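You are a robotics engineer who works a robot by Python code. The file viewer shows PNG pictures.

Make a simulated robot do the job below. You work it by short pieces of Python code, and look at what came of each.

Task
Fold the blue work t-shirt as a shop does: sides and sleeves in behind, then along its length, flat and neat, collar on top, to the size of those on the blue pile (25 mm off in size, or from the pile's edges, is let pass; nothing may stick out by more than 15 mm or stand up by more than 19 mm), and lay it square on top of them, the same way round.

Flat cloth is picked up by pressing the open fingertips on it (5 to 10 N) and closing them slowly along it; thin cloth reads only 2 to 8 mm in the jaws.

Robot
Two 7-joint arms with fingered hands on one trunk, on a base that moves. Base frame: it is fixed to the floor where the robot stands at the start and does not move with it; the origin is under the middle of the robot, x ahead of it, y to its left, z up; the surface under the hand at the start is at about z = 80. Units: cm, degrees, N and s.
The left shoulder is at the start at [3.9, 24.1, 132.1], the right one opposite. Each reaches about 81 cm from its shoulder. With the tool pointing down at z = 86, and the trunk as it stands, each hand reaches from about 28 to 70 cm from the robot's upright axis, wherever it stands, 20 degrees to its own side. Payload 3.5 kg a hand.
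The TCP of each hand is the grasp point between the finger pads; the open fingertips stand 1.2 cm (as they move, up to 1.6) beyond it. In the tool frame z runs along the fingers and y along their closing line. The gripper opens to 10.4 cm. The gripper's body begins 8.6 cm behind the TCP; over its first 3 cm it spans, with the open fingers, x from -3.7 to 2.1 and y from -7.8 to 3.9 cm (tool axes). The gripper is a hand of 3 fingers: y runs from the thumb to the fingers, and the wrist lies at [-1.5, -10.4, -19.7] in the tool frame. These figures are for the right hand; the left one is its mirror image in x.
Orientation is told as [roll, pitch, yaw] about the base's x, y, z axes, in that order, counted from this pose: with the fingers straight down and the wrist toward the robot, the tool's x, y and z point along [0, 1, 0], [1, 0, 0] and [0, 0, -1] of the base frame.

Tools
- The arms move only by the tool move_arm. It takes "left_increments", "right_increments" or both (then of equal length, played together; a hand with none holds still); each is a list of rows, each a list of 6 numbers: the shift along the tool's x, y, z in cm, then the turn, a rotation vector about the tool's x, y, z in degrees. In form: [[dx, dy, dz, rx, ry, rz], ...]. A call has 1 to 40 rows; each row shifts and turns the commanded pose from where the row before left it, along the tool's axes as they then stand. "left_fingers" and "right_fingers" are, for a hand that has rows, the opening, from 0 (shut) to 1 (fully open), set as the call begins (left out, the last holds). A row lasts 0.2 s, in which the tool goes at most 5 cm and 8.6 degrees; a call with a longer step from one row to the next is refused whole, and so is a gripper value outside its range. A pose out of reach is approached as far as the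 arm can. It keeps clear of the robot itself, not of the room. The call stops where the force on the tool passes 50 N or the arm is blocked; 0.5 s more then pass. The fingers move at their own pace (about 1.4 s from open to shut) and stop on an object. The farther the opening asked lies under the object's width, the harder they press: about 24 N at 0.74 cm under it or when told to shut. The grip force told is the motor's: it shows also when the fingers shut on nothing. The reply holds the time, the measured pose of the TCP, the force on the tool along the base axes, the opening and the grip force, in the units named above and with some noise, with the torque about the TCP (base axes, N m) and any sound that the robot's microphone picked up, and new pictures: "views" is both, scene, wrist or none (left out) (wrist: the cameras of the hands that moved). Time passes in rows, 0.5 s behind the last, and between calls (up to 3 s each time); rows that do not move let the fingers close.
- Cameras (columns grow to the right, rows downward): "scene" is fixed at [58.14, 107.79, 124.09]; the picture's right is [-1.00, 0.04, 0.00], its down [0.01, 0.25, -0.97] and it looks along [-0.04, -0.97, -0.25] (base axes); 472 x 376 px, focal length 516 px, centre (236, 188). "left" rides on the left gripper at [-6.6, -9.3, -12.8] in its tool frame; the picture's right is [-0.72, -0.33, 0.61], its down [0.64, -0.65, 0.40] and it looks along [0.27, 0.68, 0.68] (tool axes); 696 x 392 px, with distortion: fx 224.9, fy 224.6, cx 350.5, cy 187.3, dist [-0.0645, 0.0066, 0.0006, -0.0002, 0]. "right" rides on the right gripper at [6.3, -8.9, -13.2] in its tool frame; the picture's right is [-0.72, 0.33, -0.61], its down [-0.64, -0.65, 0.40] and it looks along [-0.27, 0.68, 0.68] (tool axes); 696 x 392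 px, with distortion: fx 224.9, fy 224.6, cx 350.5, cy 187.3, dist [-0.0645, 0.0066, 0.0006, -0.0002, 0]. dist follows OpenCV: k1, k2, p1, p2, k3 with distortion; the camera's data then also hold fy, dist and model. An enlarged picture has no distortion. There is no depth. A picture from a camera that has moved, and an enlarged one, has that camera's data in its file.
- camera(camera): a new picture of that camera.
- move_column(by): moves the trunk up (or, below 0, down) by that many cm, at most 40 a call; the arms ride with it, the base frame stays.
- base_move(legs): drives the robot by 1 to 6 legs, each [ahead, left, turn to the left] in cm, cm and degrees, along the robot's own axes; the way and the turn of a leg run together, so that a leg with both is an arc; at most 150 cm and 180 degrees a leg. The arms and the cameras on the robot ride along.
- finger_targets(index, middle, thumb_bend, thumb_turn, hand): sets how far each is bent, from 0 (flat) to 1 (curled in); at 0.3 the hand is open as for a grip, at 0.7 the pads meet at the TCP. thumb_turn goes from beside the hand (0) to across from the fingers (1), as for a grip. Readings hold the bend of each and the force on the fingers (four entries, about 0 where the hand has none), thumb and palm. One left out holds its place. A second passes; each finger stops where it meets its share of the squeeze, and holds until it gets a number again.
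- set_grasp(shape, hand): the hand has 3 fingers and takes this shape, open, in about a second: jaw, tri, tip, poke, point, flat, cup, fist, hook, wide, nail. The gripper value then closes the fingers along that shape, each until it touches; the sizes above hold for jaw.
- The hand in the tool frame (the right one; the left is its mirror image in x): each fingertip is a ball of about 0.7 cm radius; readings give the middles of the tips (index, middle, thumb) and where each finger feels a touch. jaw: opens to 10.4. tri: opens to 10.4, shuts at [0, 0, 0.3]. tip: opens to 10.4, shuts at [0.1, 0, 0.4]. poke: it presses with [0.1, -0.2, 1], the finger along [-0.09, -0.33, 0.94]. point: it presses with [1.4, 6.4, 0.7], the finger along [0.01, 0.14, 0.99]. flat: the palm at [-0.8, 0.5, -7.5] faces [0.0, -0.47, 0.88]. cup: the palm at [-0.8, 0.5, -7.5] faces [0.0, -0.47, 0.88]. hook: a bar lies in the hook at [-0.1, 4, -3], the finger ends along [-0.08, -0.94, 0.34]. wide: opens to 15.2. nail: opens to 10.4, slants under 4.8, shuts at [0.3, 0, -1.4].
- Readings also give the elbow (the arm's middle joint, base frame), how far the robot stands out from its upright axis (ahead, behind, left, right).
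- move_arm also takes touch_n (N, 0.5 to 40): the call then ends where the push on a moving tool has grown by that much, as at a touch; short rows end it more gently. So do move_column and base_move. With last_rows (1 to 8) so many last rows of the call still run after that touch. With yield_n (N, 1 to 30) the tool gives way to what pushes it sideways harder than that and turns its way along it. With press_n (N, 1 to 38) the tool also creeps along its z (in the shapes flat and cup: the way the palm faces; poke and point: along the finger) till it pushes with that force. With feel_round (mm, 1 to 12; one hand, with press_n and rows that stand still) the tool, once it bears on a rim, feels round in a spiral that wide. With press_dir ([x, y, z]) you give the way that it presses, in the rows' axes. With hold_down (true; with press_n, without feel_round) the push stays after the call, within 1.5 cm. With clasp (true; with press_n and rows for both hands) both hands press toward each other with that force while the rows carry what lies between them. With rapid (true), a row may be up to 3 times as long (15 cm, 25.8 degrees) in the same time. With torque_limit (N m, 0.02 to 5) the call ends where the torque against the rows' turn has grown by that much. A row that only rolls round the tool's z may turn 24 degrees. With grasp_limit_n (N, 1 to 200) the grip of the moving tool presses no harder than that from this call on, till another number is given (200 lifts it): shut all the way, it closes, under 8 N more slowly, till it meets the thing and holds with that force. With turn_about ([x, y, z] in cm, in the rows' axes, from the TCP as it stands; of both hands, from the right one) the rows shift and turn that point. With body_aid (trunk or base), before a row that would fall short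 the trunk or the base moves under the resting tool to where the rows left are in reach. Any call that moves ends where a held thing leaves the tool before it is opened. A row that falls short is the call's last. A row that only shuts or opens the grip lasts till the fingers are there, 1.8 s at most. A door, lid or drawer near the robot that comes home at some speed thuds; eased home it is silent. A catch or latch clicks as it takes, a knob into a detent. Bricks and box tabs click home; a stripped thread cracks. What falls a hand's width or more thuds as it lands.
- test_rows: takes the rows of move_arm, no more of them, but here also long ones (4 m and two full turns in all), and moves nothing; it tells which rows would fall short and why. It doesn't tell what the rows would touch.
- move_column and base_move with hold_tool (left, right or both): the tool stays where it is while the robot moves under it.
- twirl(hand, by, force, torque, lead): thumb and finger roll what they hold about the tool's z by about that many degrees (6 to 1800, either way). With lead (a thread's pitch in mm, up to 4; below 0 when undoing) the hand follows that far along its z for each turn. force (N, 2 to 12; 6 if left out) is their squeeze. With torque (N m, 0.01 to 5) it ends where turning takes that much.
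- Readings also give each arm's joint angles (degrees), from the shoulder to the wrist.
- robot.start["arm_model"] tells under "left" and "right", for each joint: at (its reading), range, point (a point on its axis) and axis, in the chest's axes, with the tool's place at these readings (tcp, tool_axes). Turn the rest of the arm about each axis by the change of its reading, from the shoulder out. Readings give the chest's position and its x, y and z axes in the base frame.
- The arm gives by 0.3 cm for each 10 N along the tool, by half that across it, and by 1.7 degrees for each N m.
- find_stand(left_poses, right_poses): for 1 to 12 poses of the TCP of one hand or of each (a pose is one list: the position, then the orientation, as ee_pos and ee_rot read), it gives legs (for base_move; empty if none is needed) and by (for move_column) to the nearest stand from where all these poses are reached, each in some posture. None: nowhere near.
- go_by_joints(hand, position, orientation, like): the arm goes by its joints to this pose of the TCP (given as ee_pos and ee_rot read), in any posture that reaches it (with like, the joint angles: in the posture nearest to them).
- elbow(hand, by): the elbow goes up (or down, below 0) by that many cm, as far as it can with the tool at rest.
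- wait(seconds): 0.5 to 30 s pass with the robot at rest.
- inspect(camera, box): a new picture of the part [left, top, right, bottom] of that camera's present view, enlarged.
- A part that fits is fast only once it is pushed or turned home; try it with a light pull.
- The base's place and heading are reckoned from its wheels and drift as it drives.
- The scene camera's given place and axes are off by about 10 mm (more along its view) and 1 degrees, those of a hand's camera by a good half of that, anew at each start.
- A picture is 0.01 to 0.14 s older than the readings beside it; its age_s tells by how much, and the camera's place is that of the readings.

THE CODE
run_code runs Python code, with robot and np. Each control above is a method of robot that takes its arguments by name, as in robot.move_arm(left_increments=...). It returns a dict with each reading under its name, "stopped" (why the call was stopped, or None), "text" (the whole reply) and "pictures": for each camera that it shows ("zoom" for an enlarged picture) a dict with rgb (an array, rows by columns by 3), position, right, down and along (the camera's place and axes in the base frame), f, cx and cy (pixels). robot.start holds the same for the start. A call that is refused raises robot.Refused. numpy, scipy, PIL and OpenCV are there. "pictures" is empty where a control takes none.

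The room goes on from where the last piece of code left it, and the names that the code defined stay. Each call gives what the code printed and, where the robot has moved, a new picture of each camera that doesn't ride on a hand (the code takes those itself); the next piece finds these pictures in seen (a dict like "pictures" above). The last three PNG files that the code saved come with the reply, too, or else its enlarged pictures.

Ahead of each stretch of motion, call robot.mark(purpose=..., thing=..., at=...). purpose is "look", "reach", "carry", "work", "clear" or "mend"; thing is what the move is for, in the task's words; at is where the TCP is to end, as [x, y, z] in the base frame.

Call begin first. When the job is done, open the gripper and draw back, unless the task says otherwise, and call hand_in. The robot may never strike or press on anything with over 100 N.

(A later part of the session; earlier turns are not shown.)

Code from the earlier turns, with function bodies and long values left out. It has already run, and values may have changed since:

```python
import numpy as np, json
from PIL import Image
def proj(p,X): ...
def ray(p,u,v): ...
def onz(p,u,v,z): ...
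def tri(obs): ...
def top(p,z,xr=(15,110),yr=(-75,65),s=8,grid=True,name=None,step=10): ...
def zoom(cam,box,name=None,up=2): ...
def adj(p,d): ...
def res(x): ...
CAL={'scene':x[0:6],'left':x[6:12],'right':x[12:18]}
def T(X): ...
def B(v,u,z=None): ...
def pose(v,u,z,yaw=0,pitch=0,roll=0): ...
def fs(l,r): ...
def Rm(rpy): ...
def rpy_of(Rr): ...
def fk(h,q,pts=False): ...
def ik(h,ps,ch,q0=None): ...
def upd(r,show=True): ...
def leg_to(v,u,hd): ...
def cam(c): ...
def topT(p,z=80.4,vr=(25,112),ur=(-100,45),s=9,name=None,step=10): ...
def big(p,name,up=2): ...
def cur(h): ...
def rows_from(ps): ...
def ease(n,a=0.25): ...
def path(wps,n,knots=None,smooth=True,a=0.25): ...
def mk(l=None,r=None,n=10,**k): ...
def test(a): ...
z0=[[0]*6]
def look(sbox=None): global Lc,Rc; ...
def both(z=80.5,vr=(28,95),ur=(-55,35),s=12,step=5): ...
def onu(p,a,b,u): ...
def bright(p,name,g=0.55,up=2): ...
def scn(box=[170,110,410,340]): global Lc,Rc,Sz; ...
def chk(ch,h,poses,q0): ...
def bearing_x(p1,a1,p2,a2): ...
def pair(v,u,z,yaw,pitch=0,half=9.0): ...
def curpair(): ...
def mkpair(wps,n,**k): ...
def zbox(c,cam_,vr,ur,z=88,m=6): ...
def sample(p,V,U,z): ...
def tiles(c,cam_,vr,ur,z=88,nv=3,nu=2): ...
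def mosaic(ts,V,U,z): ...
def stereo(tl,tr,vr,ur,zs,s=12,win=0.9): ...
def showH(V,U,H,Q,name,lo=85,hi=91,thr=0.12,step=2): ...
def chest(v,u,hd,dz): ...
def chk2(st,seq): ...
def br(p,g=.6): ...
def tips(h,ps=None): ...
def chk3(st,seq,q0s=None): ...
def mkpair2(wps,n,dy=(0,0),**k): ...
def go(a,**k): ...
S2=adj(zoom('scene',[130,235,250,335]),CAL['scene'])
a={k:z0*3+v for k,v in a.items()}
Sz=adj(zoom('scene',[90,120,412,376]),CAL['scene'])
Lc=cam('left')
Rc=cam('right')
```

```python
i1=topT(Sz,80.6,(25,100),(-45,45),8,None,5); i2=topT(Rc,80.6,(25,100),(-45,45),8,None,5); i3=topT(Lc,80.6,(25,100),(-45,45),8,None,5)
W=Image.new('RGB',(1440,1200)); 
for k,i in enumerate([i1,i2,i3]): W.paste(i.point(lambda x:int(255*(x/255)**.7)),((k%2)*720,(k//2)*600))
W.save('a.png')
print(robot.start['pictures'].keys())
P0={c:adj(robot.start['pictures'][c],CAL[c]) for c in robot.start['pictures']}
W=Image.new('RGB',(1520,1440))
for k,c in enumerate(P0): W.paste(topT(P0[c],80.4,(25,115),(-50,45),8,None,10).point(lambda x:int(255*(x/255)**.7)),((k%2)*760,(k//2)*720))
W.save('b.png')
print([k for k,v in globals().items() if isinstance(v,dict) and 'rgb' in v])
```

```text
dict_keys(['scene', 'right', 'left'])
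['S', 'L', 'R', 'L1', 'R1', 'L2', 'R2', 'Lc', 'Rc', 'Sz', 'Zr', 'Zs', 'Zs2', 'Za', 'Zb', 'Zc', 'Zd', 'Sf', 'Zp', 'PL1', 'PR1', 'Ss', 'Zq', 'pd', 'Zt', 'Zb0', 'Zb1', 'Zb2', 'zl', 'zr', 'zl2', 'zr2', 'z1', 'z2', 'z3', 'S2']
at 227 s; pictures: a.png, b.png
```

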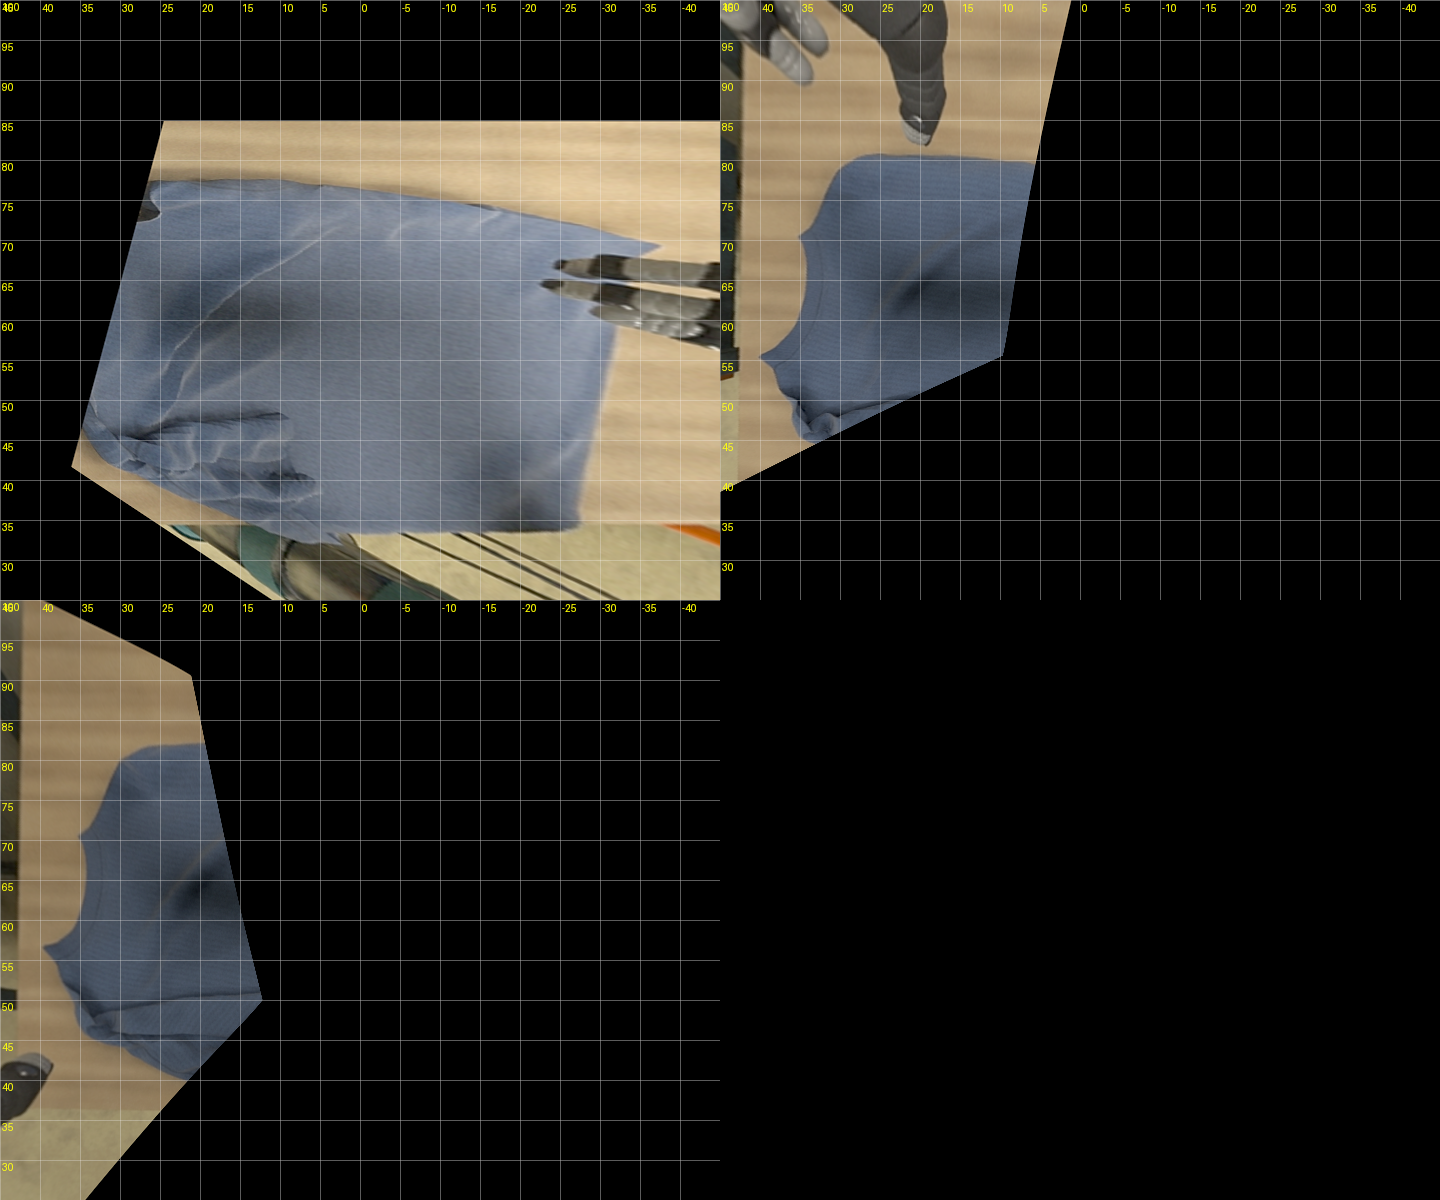

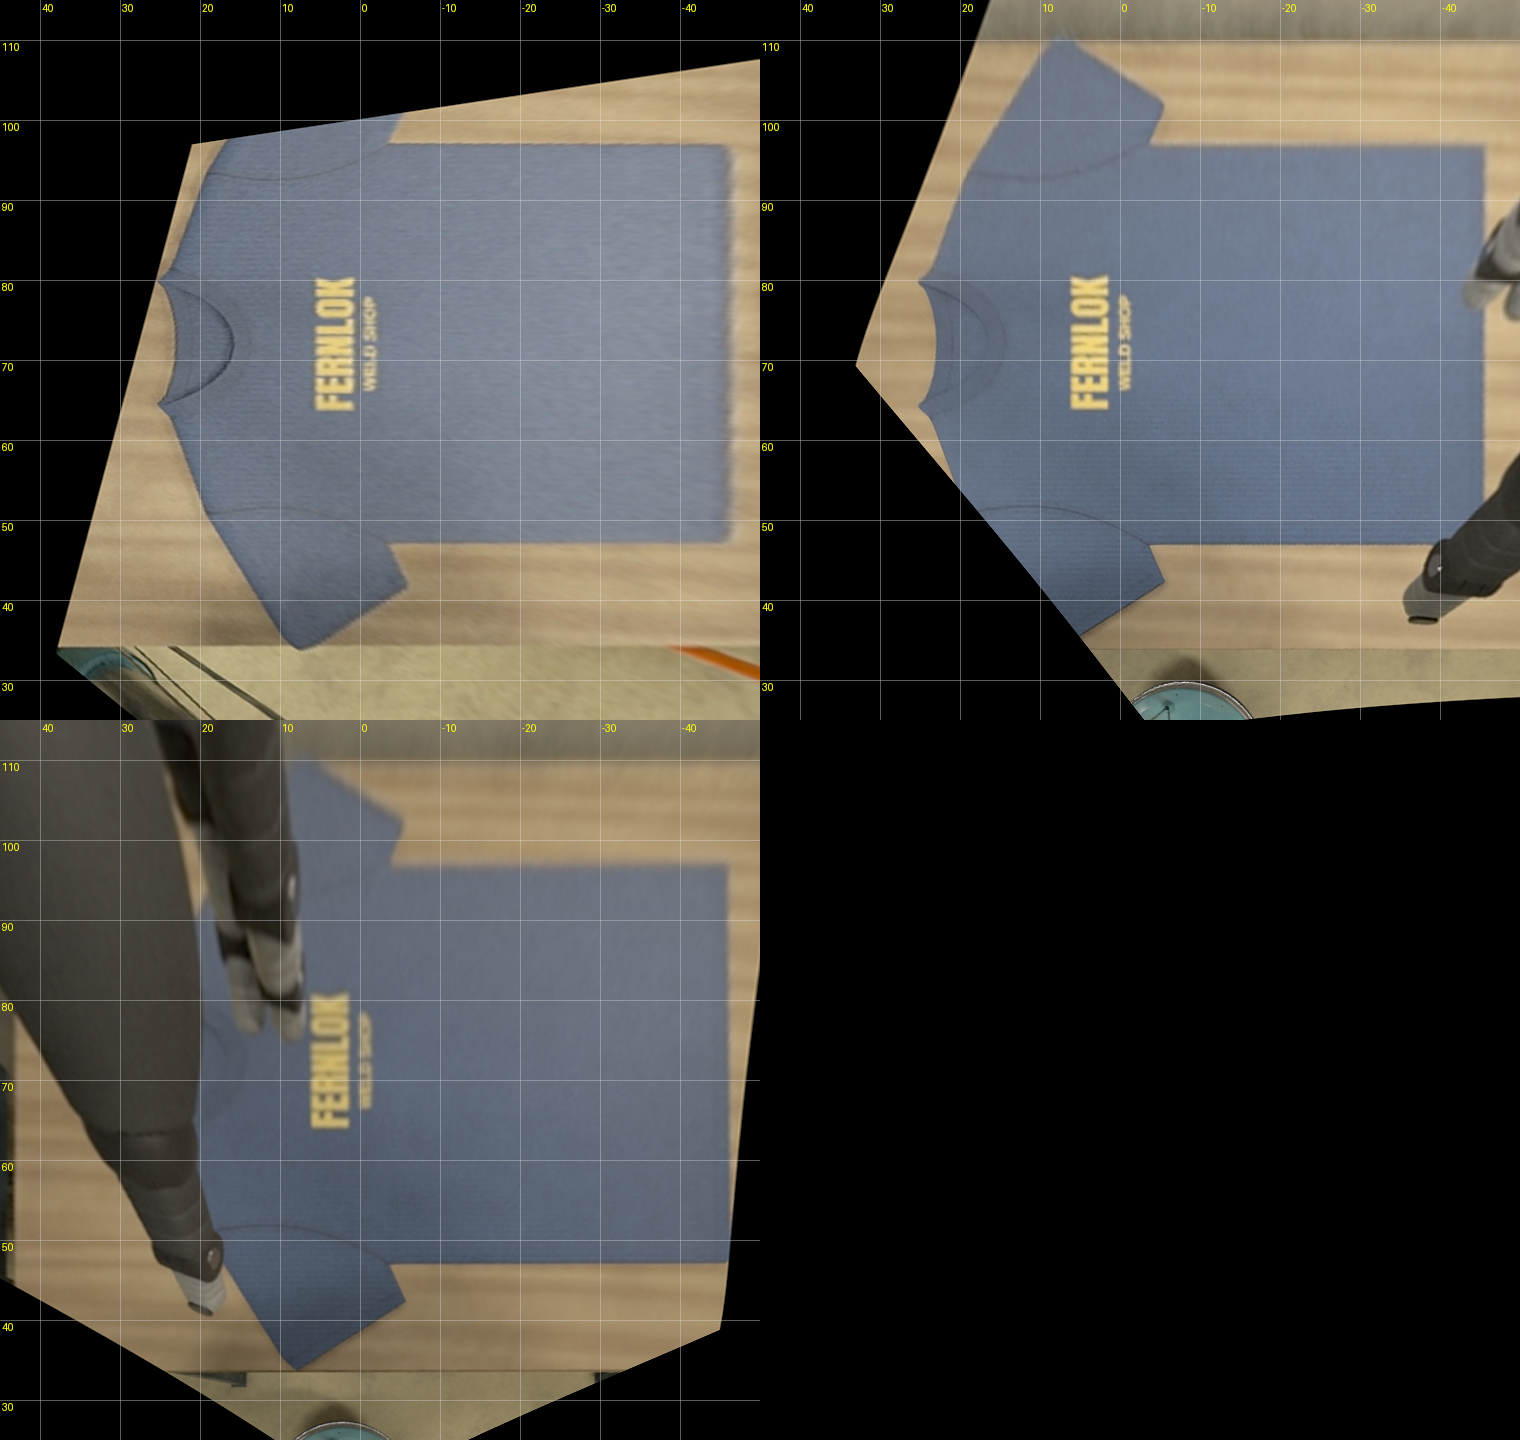

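```python
def chk4(st,Ls,Rs):
    ch=chest(*st)
    for h,P,q in (('left',Ls,[30,25,-35,100,20,-70,40]),('right',Rs,[30,25,-35,100,20,-70,40])):
        o,q=chk(ch,h,P,q); print('  ',st,h,o)
for dz in (-8,-2):
    chk4((11,-4,0,dz),[pose(78,21,81.3,0,-10),pose(80,22,110,0,-25),pose(85,22,138,0,-55),pose(60,22,110,0,-25),pose(42,22,86,0,0)],
                      [pose(71,-31,81.3,0,-10),pose(76,-30,110,0,-25),pose(85,-30,143,0,-55),pose(60,-30,114,0,-25),pose(40,-30,86,0,0)])
robot.mark(purpose='mend',thing='blue work t-shirt: take its far edge to shake out the sleeves',at=pose(78,21,81.5)[:3])
r=upd(robot.base_move(legs=[leg_to(11.5,-4.5,0)]))
Lc=cam('left');Rc=cam('right')
W=Image.new('RGB',(1440,600))
for k,i in enumerate([Lc,Rc]): W.paste(topT(i,80.6,(25,100),(-45,45),8,None,5).point(lambda x:int(255*(x/255)**.7)),(k*720,0))
W.save('a.png')
Sz=adj(zoom('scene',[60,120,382,376]),CAL['scene']);bright(Sz,'c.png',.7)
```

```text
(11, -4, 0, -8) left [(0.0, 55, -40, [37, 29, 104]), (0.0, 88, -66, [40, 34, 110]), (0.0, 75, -53, [45, 31, 121]), (0.0, 138, -80, [29, 46, 113]), (0.0, 142, -68, [19, 48, 112])]
   (11, -4, 0, -8) right [(0.0, 80, -47, [31, -42, 101]), (0.0, 99, -71, [38, -44, 109]), (0.0, 68, -54, [45, -38, 125]), (0.0, 138, -85, [30, -54, 115]), (1.2, 142, -67, [20, -56, 114])]
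   (11, -4, 0, -2) left [(0.0, 21, -19, [40, 23, 112]), (0.0, 82, -57, [38, 33, 114]), (0.0, 77, -47, [43, 31, 123]), (0.0, 134, -72, [25, 44, 115]), (0.0, 130, -61, [15, 45, 113])]
   (11, -4, 0, -2) right [(0.0, 63, -34, [31, -39, 107]), (0.0, 95, -62, [35, -43, 113]), (0.0, 72, -50, [44, -39, 127]), (0.0, 135, -77, [27, -53, 118]), (0.0, 133, -62, [16, -54, 115])]
t 230.2 stopped None base [12.29, -1.84, 14.6] [11.5 -4.7] chest z 123.98
left [67.46 -3.22 97.98] rpy [-0.1 -8.1  9.9] F [-0.5, -0.8, 0.5] w 4.7 gf 0.1 ff [0.0, 0.0, 0.0, 0.1, 0.0, 0.0] q [72.0, 9.3, -75.1, 90.9, 21.3, -93.7, 79.3]
right [ 72.12 -31.47  97.96] rpy [ 0.2 -7.9  5.7] F [0.1, 3.2, -0.8] w 4.66 gf 0.1 ff [0.0, 0.0, 0.0, 0.0, 0.0, 0.1] q [115.6, 47.2, -133.6, 97.3, 49.6, -32.9, 75.1]
at 230 s; pictures: scene, a.png, c.png
```

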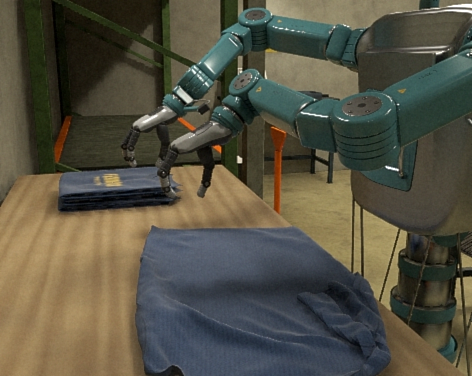

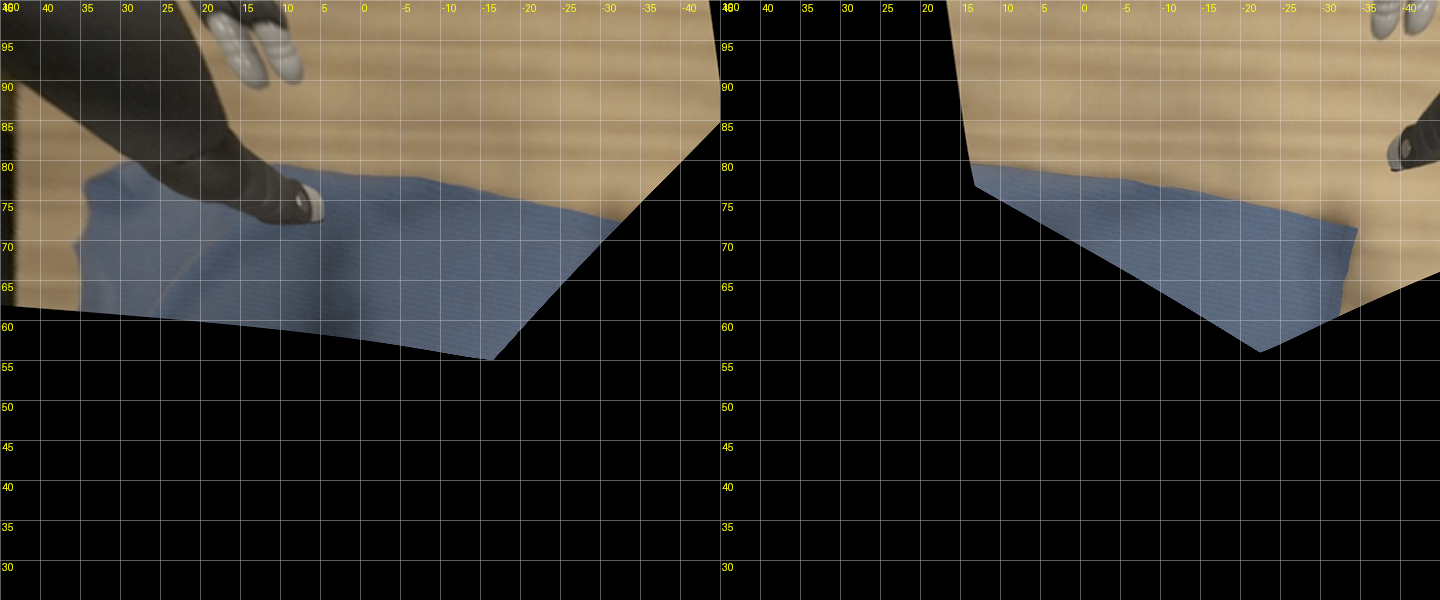

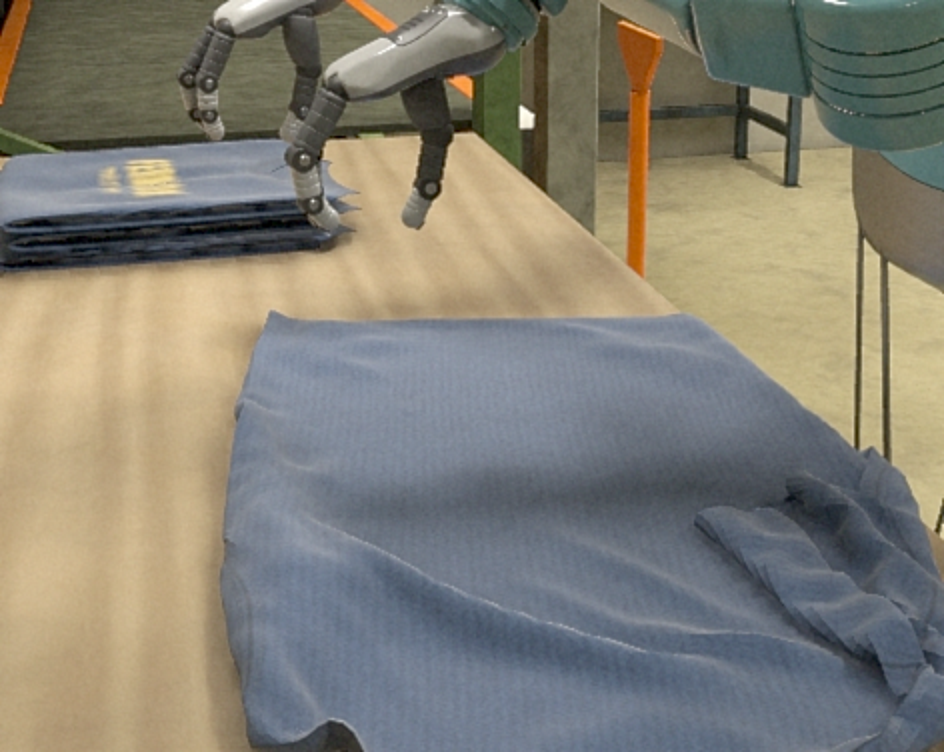

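```python
def pinch(hands=('left','right'),f=7,lim=7,hold=20,n=11,down=6):
    R_=lambda rows:{h+'_increments':rows for h in hands}
    r=upd(robot.move_arm(**R_([[0,0,0.4,0,0,0]]*down),touch_n=3),False)
    r=upd(robot.move_arm(**R_(z0*3),press_n=f),False)
    print('pressed',[(T(r[h+'_ee_pos']).round(2),r[h+'_ft_force']) for h in hands])
    r=upd(robot.move_arm(**R_(z0*n),**{h+'_fingers':0 for h in hands},grasp_limit_n=lim,press_n=f),False)
    return upd(robot.move_arm(**R_(z0*2),grasp_limit_n=hold))
a=mk([pose(74,17,92,yaw=-2,pitch=-5),pose(76.3,24.5,86,yaw=-5,pitch=-2),pose(76.4,24.8,82.8,yaw=-5,pitch=-2)],
     [pose(71,-30.7,91,yaw=-3,pitch=-4),pose(69.8,-30,86,yaw=-10,pitch=-1),pose(69.7,-30,82.4,yaw=-10,pitch=-1)],12)
r=go(a)
if r: pinch()
Sz=adj(zoom('scene',[60,120,382,376]),CAL['scene']);bright(Sz,'c.png',.7)
Lc=cam('left');Rc=cam('right');bright(Lc,'a.png',.6);bright(Rc,'b.png',.6)
```

```text
t 233.6 stopped None base [12.29, -1.82, 14.6] [11.5 -4.6] chest z 124.02
left [76.45 24.78 82.79] rpy [ 0.2 -1.9 -5.1] F [-0.9, -0.7, 1.1] w 4.7 gf 0.1 ff [0.1, 0.1, 0.0, 0.1, 0.0, 0.1] q [64.1, 33.3, -72.8, 56.2, 52.3, -38.0, 25.2]
right [ 69.64 -29.94  82.42] rpy [-0.1 -1.  -9.8] F [-0.6, 3.2, -1.3] w 4.66 gf 0.0 ff [0.0, 0.1, 0.1, 0.0, 0.0, 0.1] q [88.4, 38.2, -122.6, 85.5, 35.7, -44.5, 95.8]
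pressed [(array([76.51, 24.74, 81.37]), [-0.7, -0.1, 6.2]), (array([ 69.68, -30.  ,  81.37]), [0.0, -0.3, 5.7])]
t 239.8 stopped None base [12.29, -1.82, 14.6] [11.5 -4.6] chest z 124.03
left [76.52 24.75 81.38] rpy [ 0.1 -2.  -5.1] F [-1.2, 0.1, 6.1] w 0.0 gf 20.0 ff [0.0, 0.1, 0.1, 0.1, 0.0, 0.0] q [63.1, 31.3, -72.4, 52.1, 53.2, -35.7, 23.0]
right [ 69.68 -29.98  81.39] rpy [ 0.  -0.9 -9.9] F [-0.7, 0.4, 8.4] w 0.0 gf 20.4 ff [0.0, 0.1, 0.1, 0.0, 0.1, 0.1] q [86.4, 37.5, -121.8, 83.3, 35.0, -43.5, 95.8]
at 240 s; pictures: scene, c.png, a.png, b.png
```

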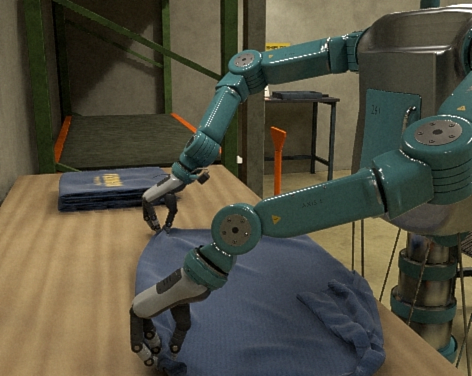

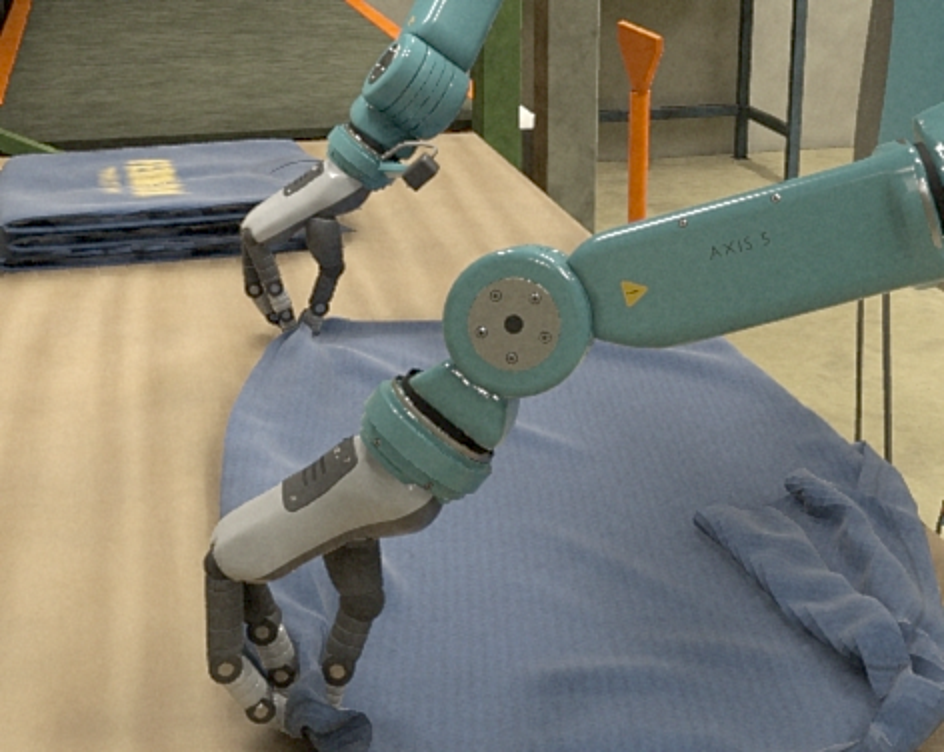

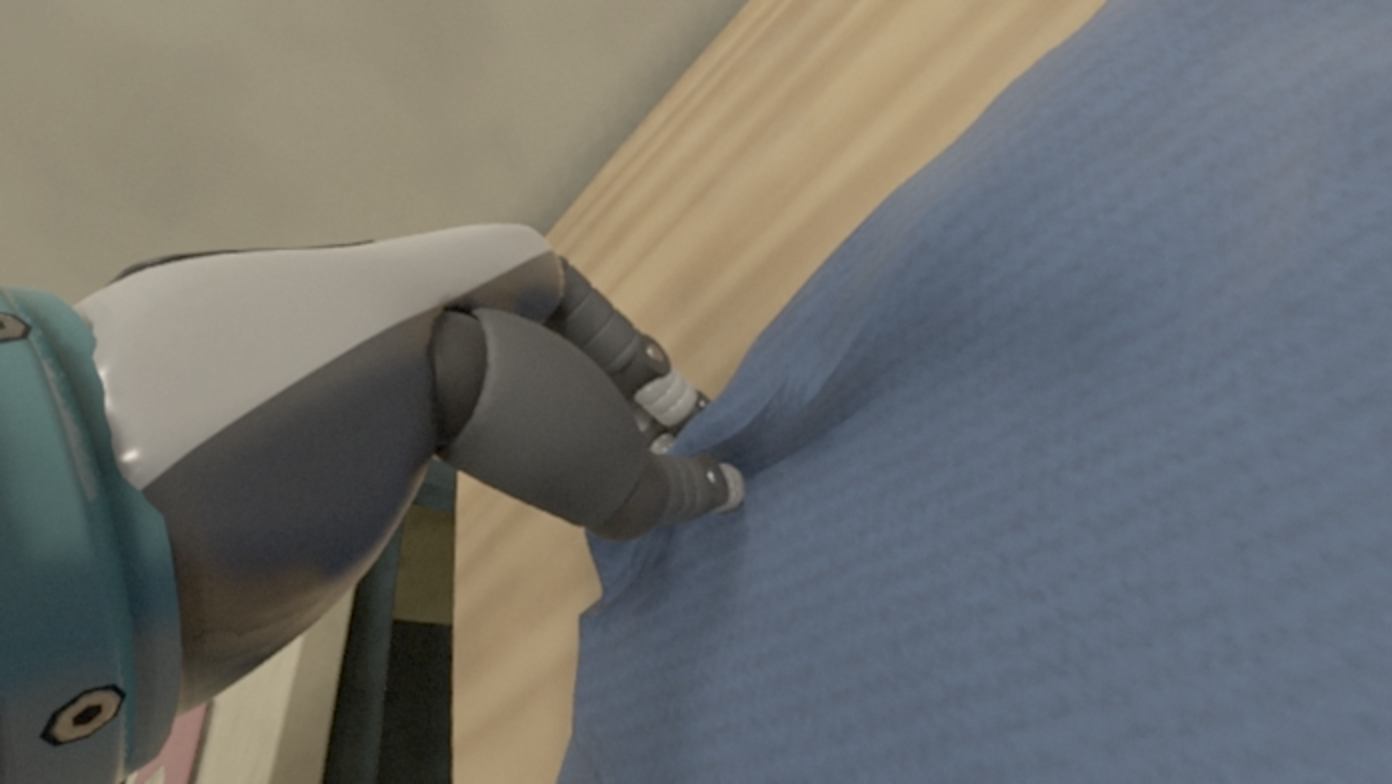

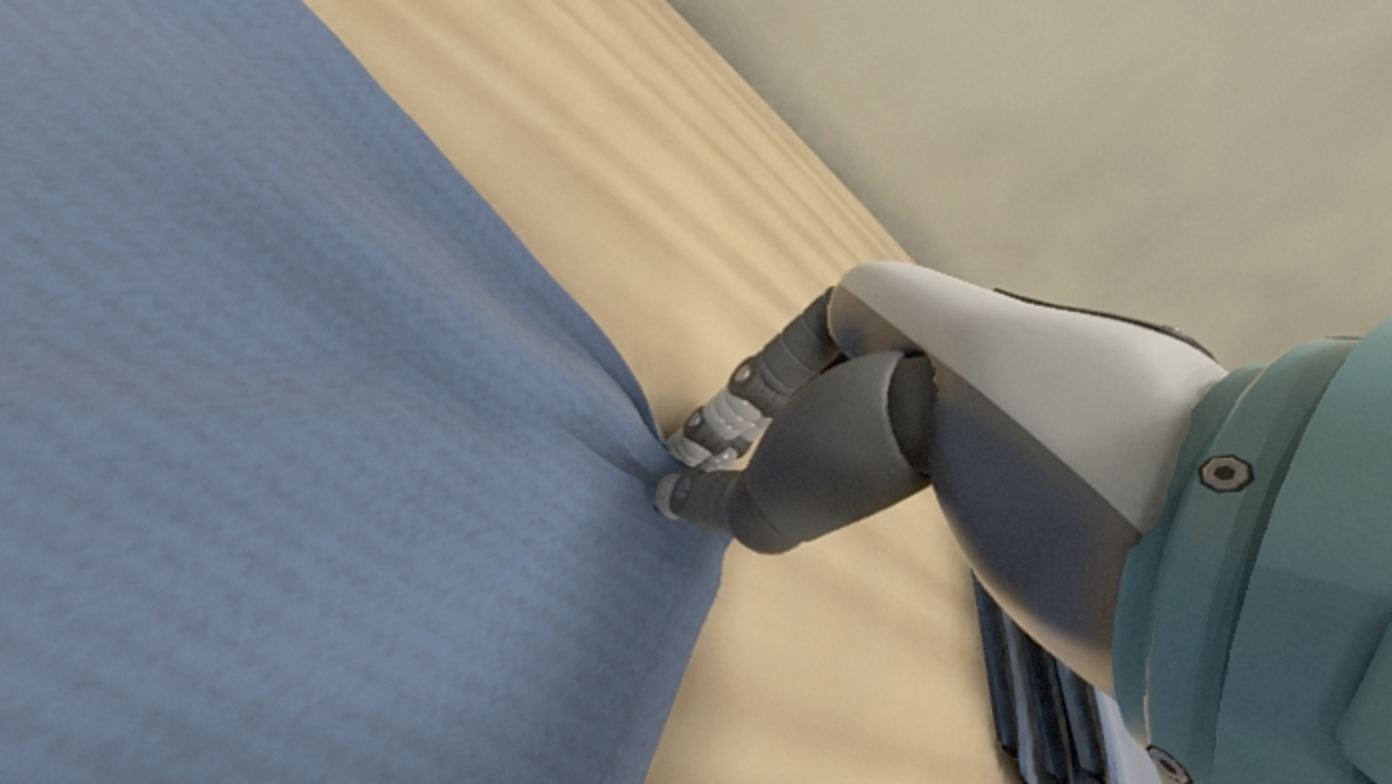

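```python
robot.mark(purpose='mend',thing='blue work t-shirt: hang it to shake out the sleeves',at=pose(85,19.3,139)[:3])
a=mk([pose(76.6,24.6,85,yaw=-5,pitch=-4),pose(78,23,100,yaw=-3,pitch=-18),pose(81,21,120,yaw=0,pitch=-36),pose(85,19.3,139,yaw=0,pitch=-55)],
     [pose(70,-30,85,yaw=-10,pitch=-3),pose(74,-31.6,101,yaw=-6,pitch=-18),pose(80,-33.7,123,yaw=-2,pitch=-36),pose(85,-35.3,143.5,yaw=0,pitch=-55)],24,knots=[0,4,20,41,62])
r=go(a)
Sz=adj(zoom('scene',[0,0,472,376]),CAL['scene']);bright(Sz,'c.png',.7)
Lc=cam('left');Rc=cam('right');bright(Lc,'a.png',.6);bright(Rc,'b.png',.6)
```

```text
t 245.0 stopped None base [12.29, -1.82, 14.6] [11.5 -4.6] chest z 124.11
left [ 84.98  19.41 138.6 ] rpy [  0.1 -55.1  -0.2] F [1.0, 0.5, -2.0] w 0.0 gf 20.2 ff [0.1, 0.1, 0.0, 0.0, 0.0, 0.0] q [96.9, 32.1, -55.5, 76.0, 22.9, -49.4, 45.0]
right [ 84.97 -35.25 143.2 ] rpy [ -0.1 -55.1   0. ] F [0.9, -3.6, 0.9] w 0.0 gf 19.4 ff [0.0, 0.0, 0.0, 0.0, 0.0, 0.0] q [131.5, 42.4, -107.4, 69.9, 45.8, -30.5, 61.6]
at 247 s; pictures: scene, c.png, a.png, b.png
```

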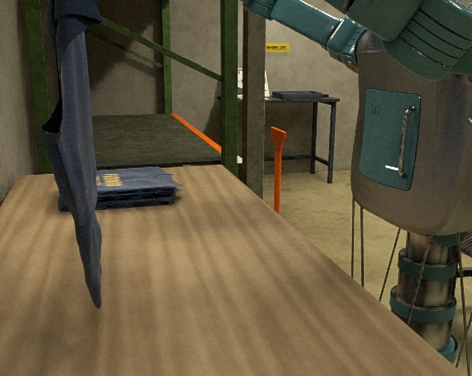

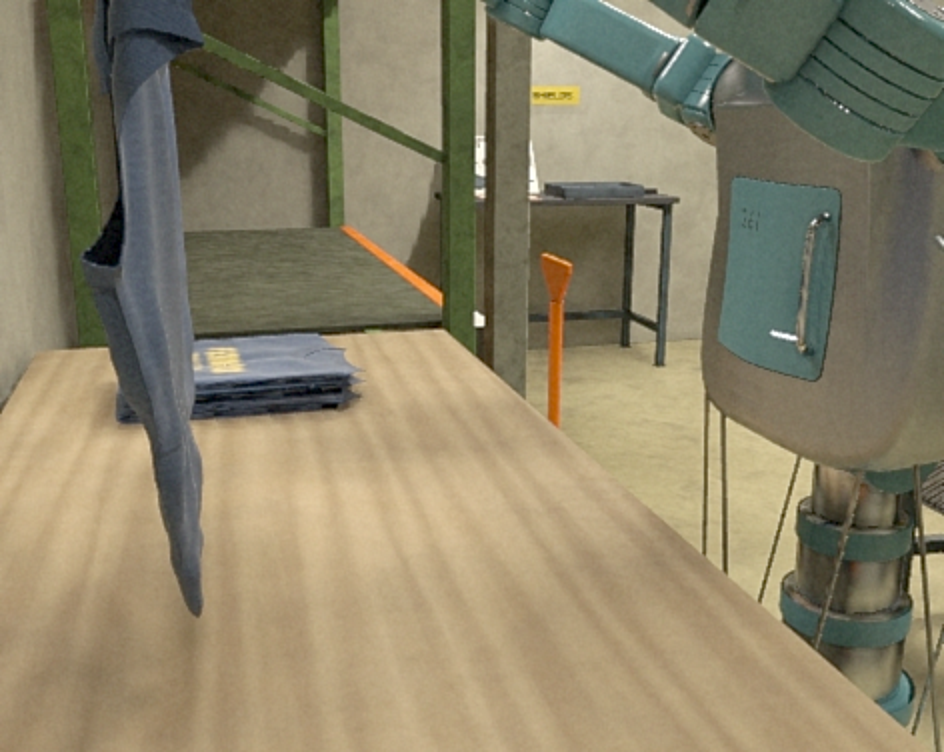

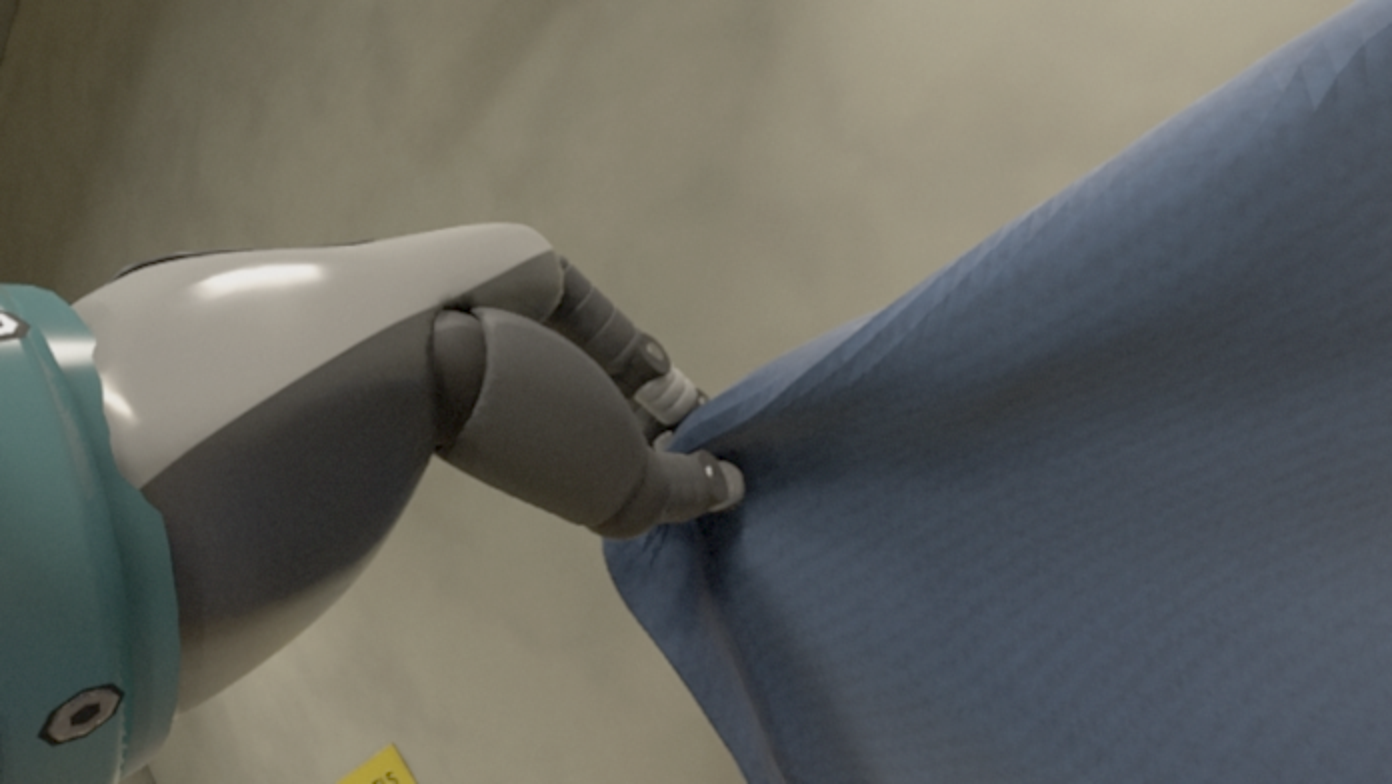

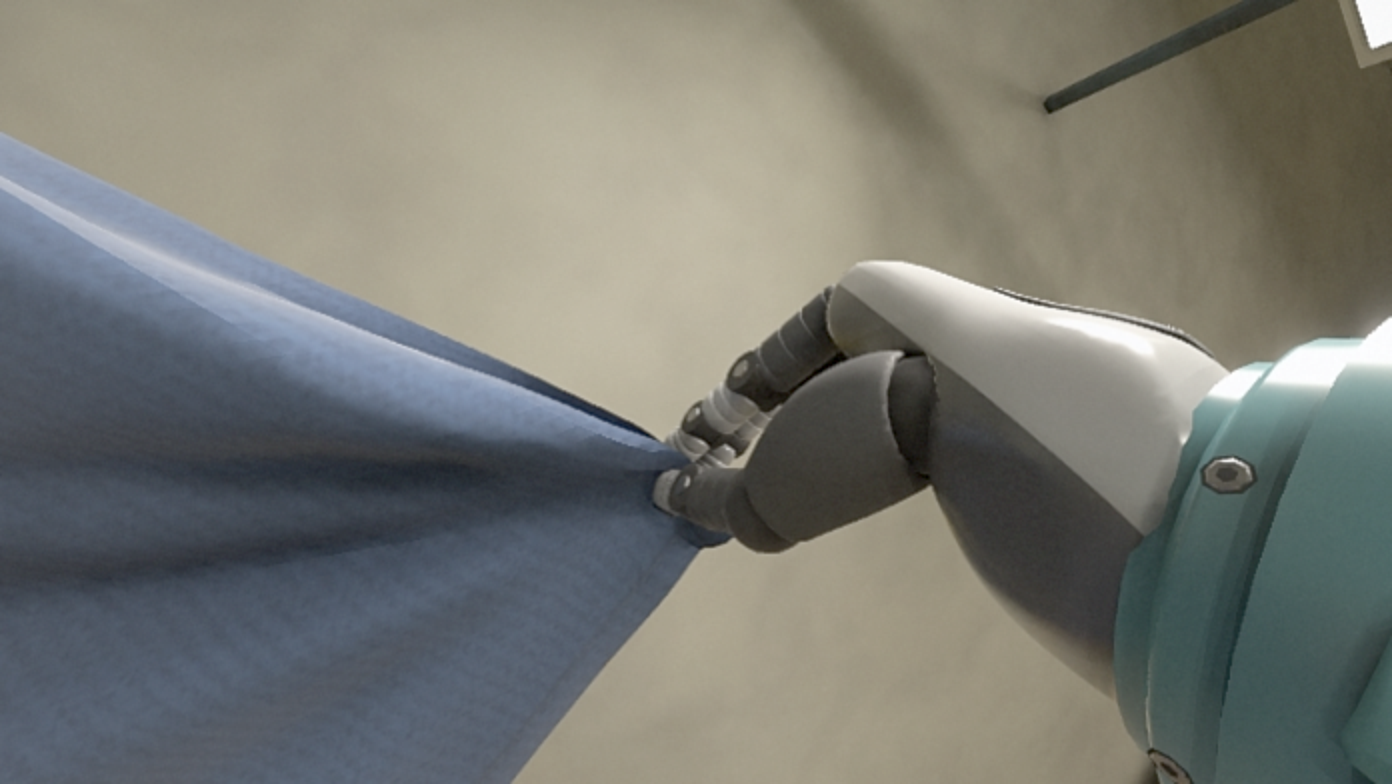

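```python
robot.mark(purpose='mend',thing='blue work t-shirt: lay it out flat',at=pose(41,19.5,85)[:3])
a=mk([pose(80,19.4,133,pitch=-50),pose(58,19.4,114,pitch=-35),pose(46,19.4,100,pitch=-18),pose(41,19.4,85,pitch=0)],
     [pose(79.5,-35.3,137.5,pitch=-50),pose(56,-35.2,118,pitch=-35),pose(44,-35.2,103,pitch=-18),pose(40.5,-35.2,87,pitch=0)],32,knots=[0,7.5,37,56,72],a=0.15)
r=go(a)
Sz=adj(zoom('scene',[30,120,352,376]),CAL['scene']);bright(Sz,'c.png',.7)
Lc=cam('left');Rc=cam('right');bright(Lc,'a.png',.6);bright(Rc,'b.png',.6)
```

```text
NOT MOVED: left hand would fall short: row 16, 17, 18, 19, 20, 21, 22, 23 (row 16: joint 4 at its end (1 is at the shoulder); short by 2.4 cm and 1.0 degrees; the last pose is in reach with the trunk moved by 5.0 cm; with body_aid the robot looks for a place from which the rows are in reach)
right hand would fall short: row 15, 16, 17, 18, 19, 20, 21, 22, 23 (row 15: joint 4 at its end (1 is at the shoulder); short by 0.8 cm and 0.0 degrees; the last pose is in reach with the trunk moved by 5.0 cm; with body_aid the robot looks for a place from which the rows are in reach)
left fingertips at the last pose, as now bent (base frame): [[35.4, 27.6, 84.8], [35.3, 29.2, 84.7], [33.8, 27.9, 84.8]]
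right fingertips at the last pose, as now bent (base frame): [[47.5, -24.1, 86.6], [47.9, -25.4, 86.5], [46.1, -25.0, 86.7]]
at 247 s; pictures: scene, c.png, a.png, b.png
```

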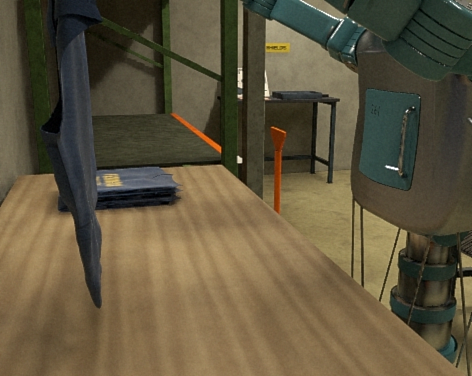

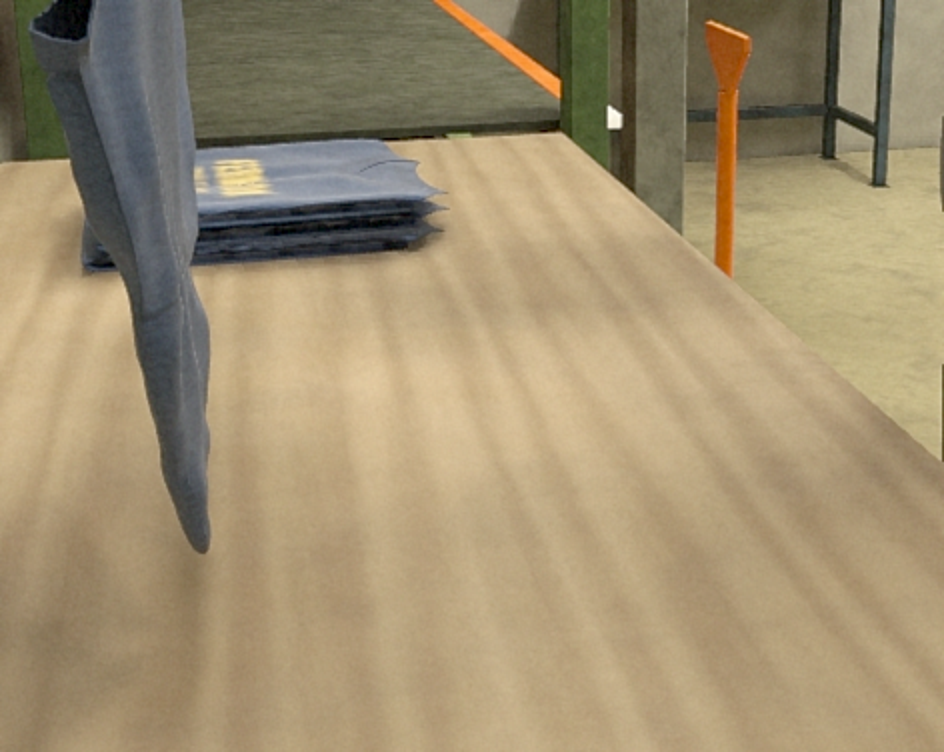

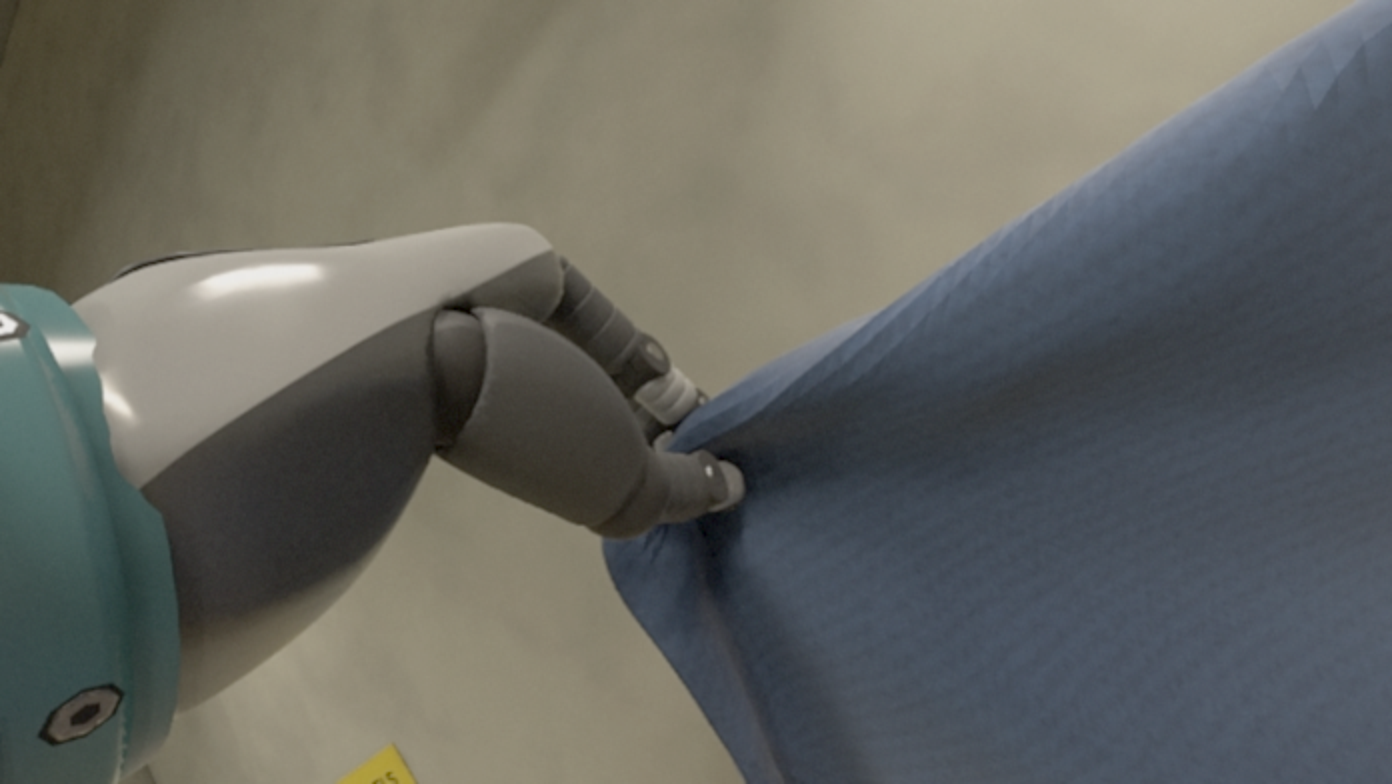

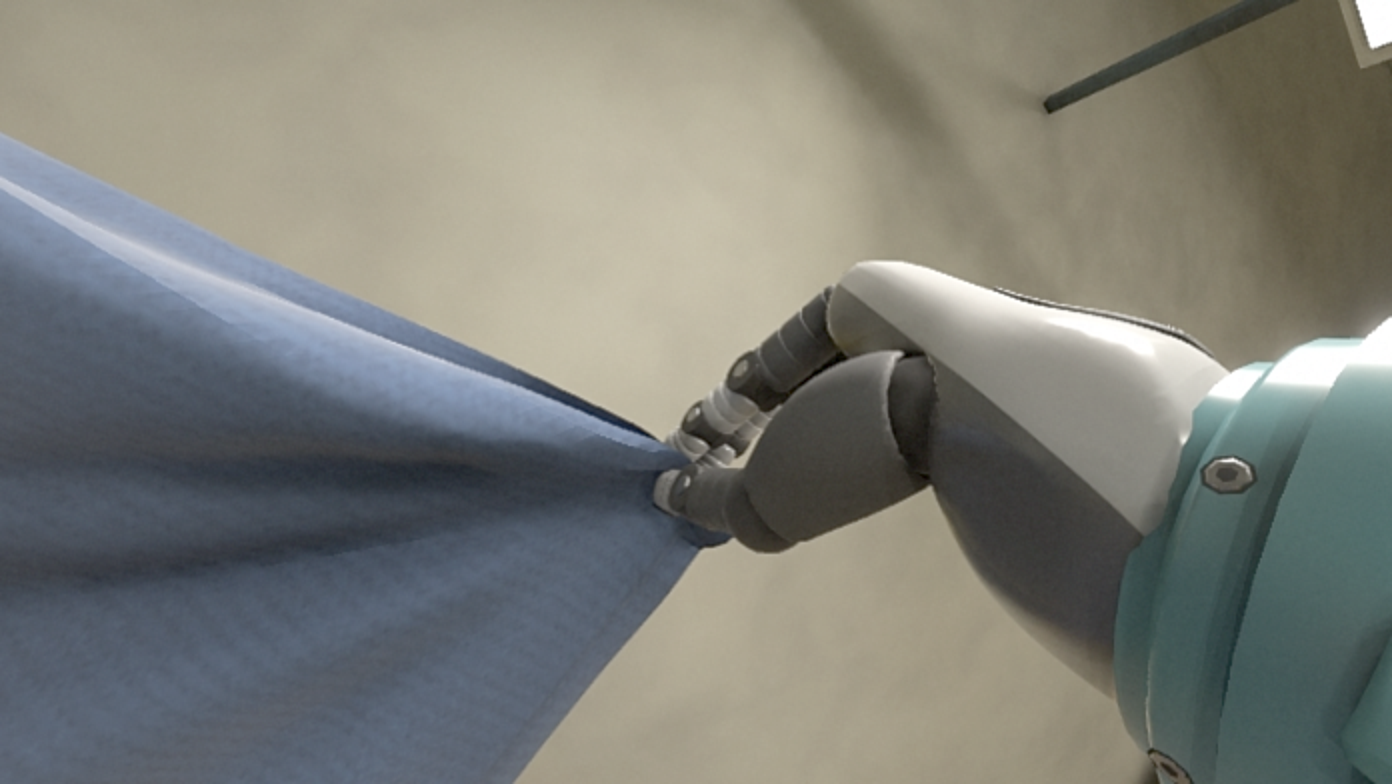

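```python
Lw=[pose(80,19.4,133,pitch=-50),pose(59,19.4,114,pitch=-25),pose(46,19.4,100,pitch=-10),pose(39.5,19.4,85,pitch=0)]
Rw=[pose(79.5,-35.3,137.5,pitch=-50),pose(58,-35.2,118,pitch=-25),pose(45,-35.2,103,pitch=-10),pose(39,-35.2,87,pitch=0)]
chk4((11.5,-4.6,0,9),Lw,Rw)
r=upd(robot.move_column(by=17,hold_tool='both'))
r=go(mk(Lw,Rw,32,knots=[0,7.5,37,56,72],a=0.15))
Sz=adj(zoom('scene',[30,120,352,376]),CAL['scene']);bright(Sz,'c.png',.7)
Lc=cam('left');Rc=cam('right');bright(Lc,'a.png',.6);bright(Rc,'b.png',.6)
```

```text
(11.5, -4.6, 0, 9) left [(0.0, 93, -46, [36, 32, 124]), (0.0, 129, -66, [22, 40, 120]), (0.0, 130, -61, [13, 41, 120]), (0.0, 106, -46, [11, 38, 117])]
   (11.5, -4.6, 0, 9) right [(0.0, 93, -46, [36, -45, 127]), (0.0, 132, -60, [19, -55, 127]), (0.0, 134, -53, [12, -56, 127]), (0.0, 109, -39, [9, -51, 121])]
t 250.1 stopped None base [12.29, -1.82, 14.6] [11.5 -4.6] chest z 141.15
left [ 85.04  19.41 138.52] rpy [  0.1 -54.9  -0.1] F [0.7, 0.5, -2.5] w 0.0 gf 19.9 ff [0.0, 0.0, 0.0, 0.0, 0.0, 0.1] q [71.6, 32.6, -55.5, 77.1, -1.0, -37.7, 62.2]
right [ 85.04 -35.31 143.05] rpy [ -0.1 -55.1  -0.1] F [0.4, -3.3, 1.6] w 0.0 gf 19.8 ff [0.1, 0.0, 0.0, 0.0, 0.0, 0.0] q [102.1, 47.2, -98.7, 77.3, 4.9, -30.9, 91.5]
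t 257.3 stopped None base [12.29, -1.82, 14.6] [11.5 -4.6] chest z 141.07
left [39.52 19.27 85.01] rpy [-0.1 -0.2  0. ] F [-0.1, -0.1, 0.5] w 0.0 gf 20.0 ff [0.0, 0.0, 0.1, 0.0, 0.1, 0.0] q [12.5, 51.4, -75.3, 106.5, -17.8, -52.5, 90.7]
right [ 38.91 -35.16  87.23] rpy [0.1 0.  0. ] F [0.8, 0.7, 0.8] w 0.0 gf 20.3 ff [0.0, 0.1, 0.0, 0.0, 0.0, 0.0] q [47.6, 62.2, -121.0, 111.2, -22.7, -52.9, 119.8]
at 258 s; pictures: scene, c.png, a.png, b.png
```

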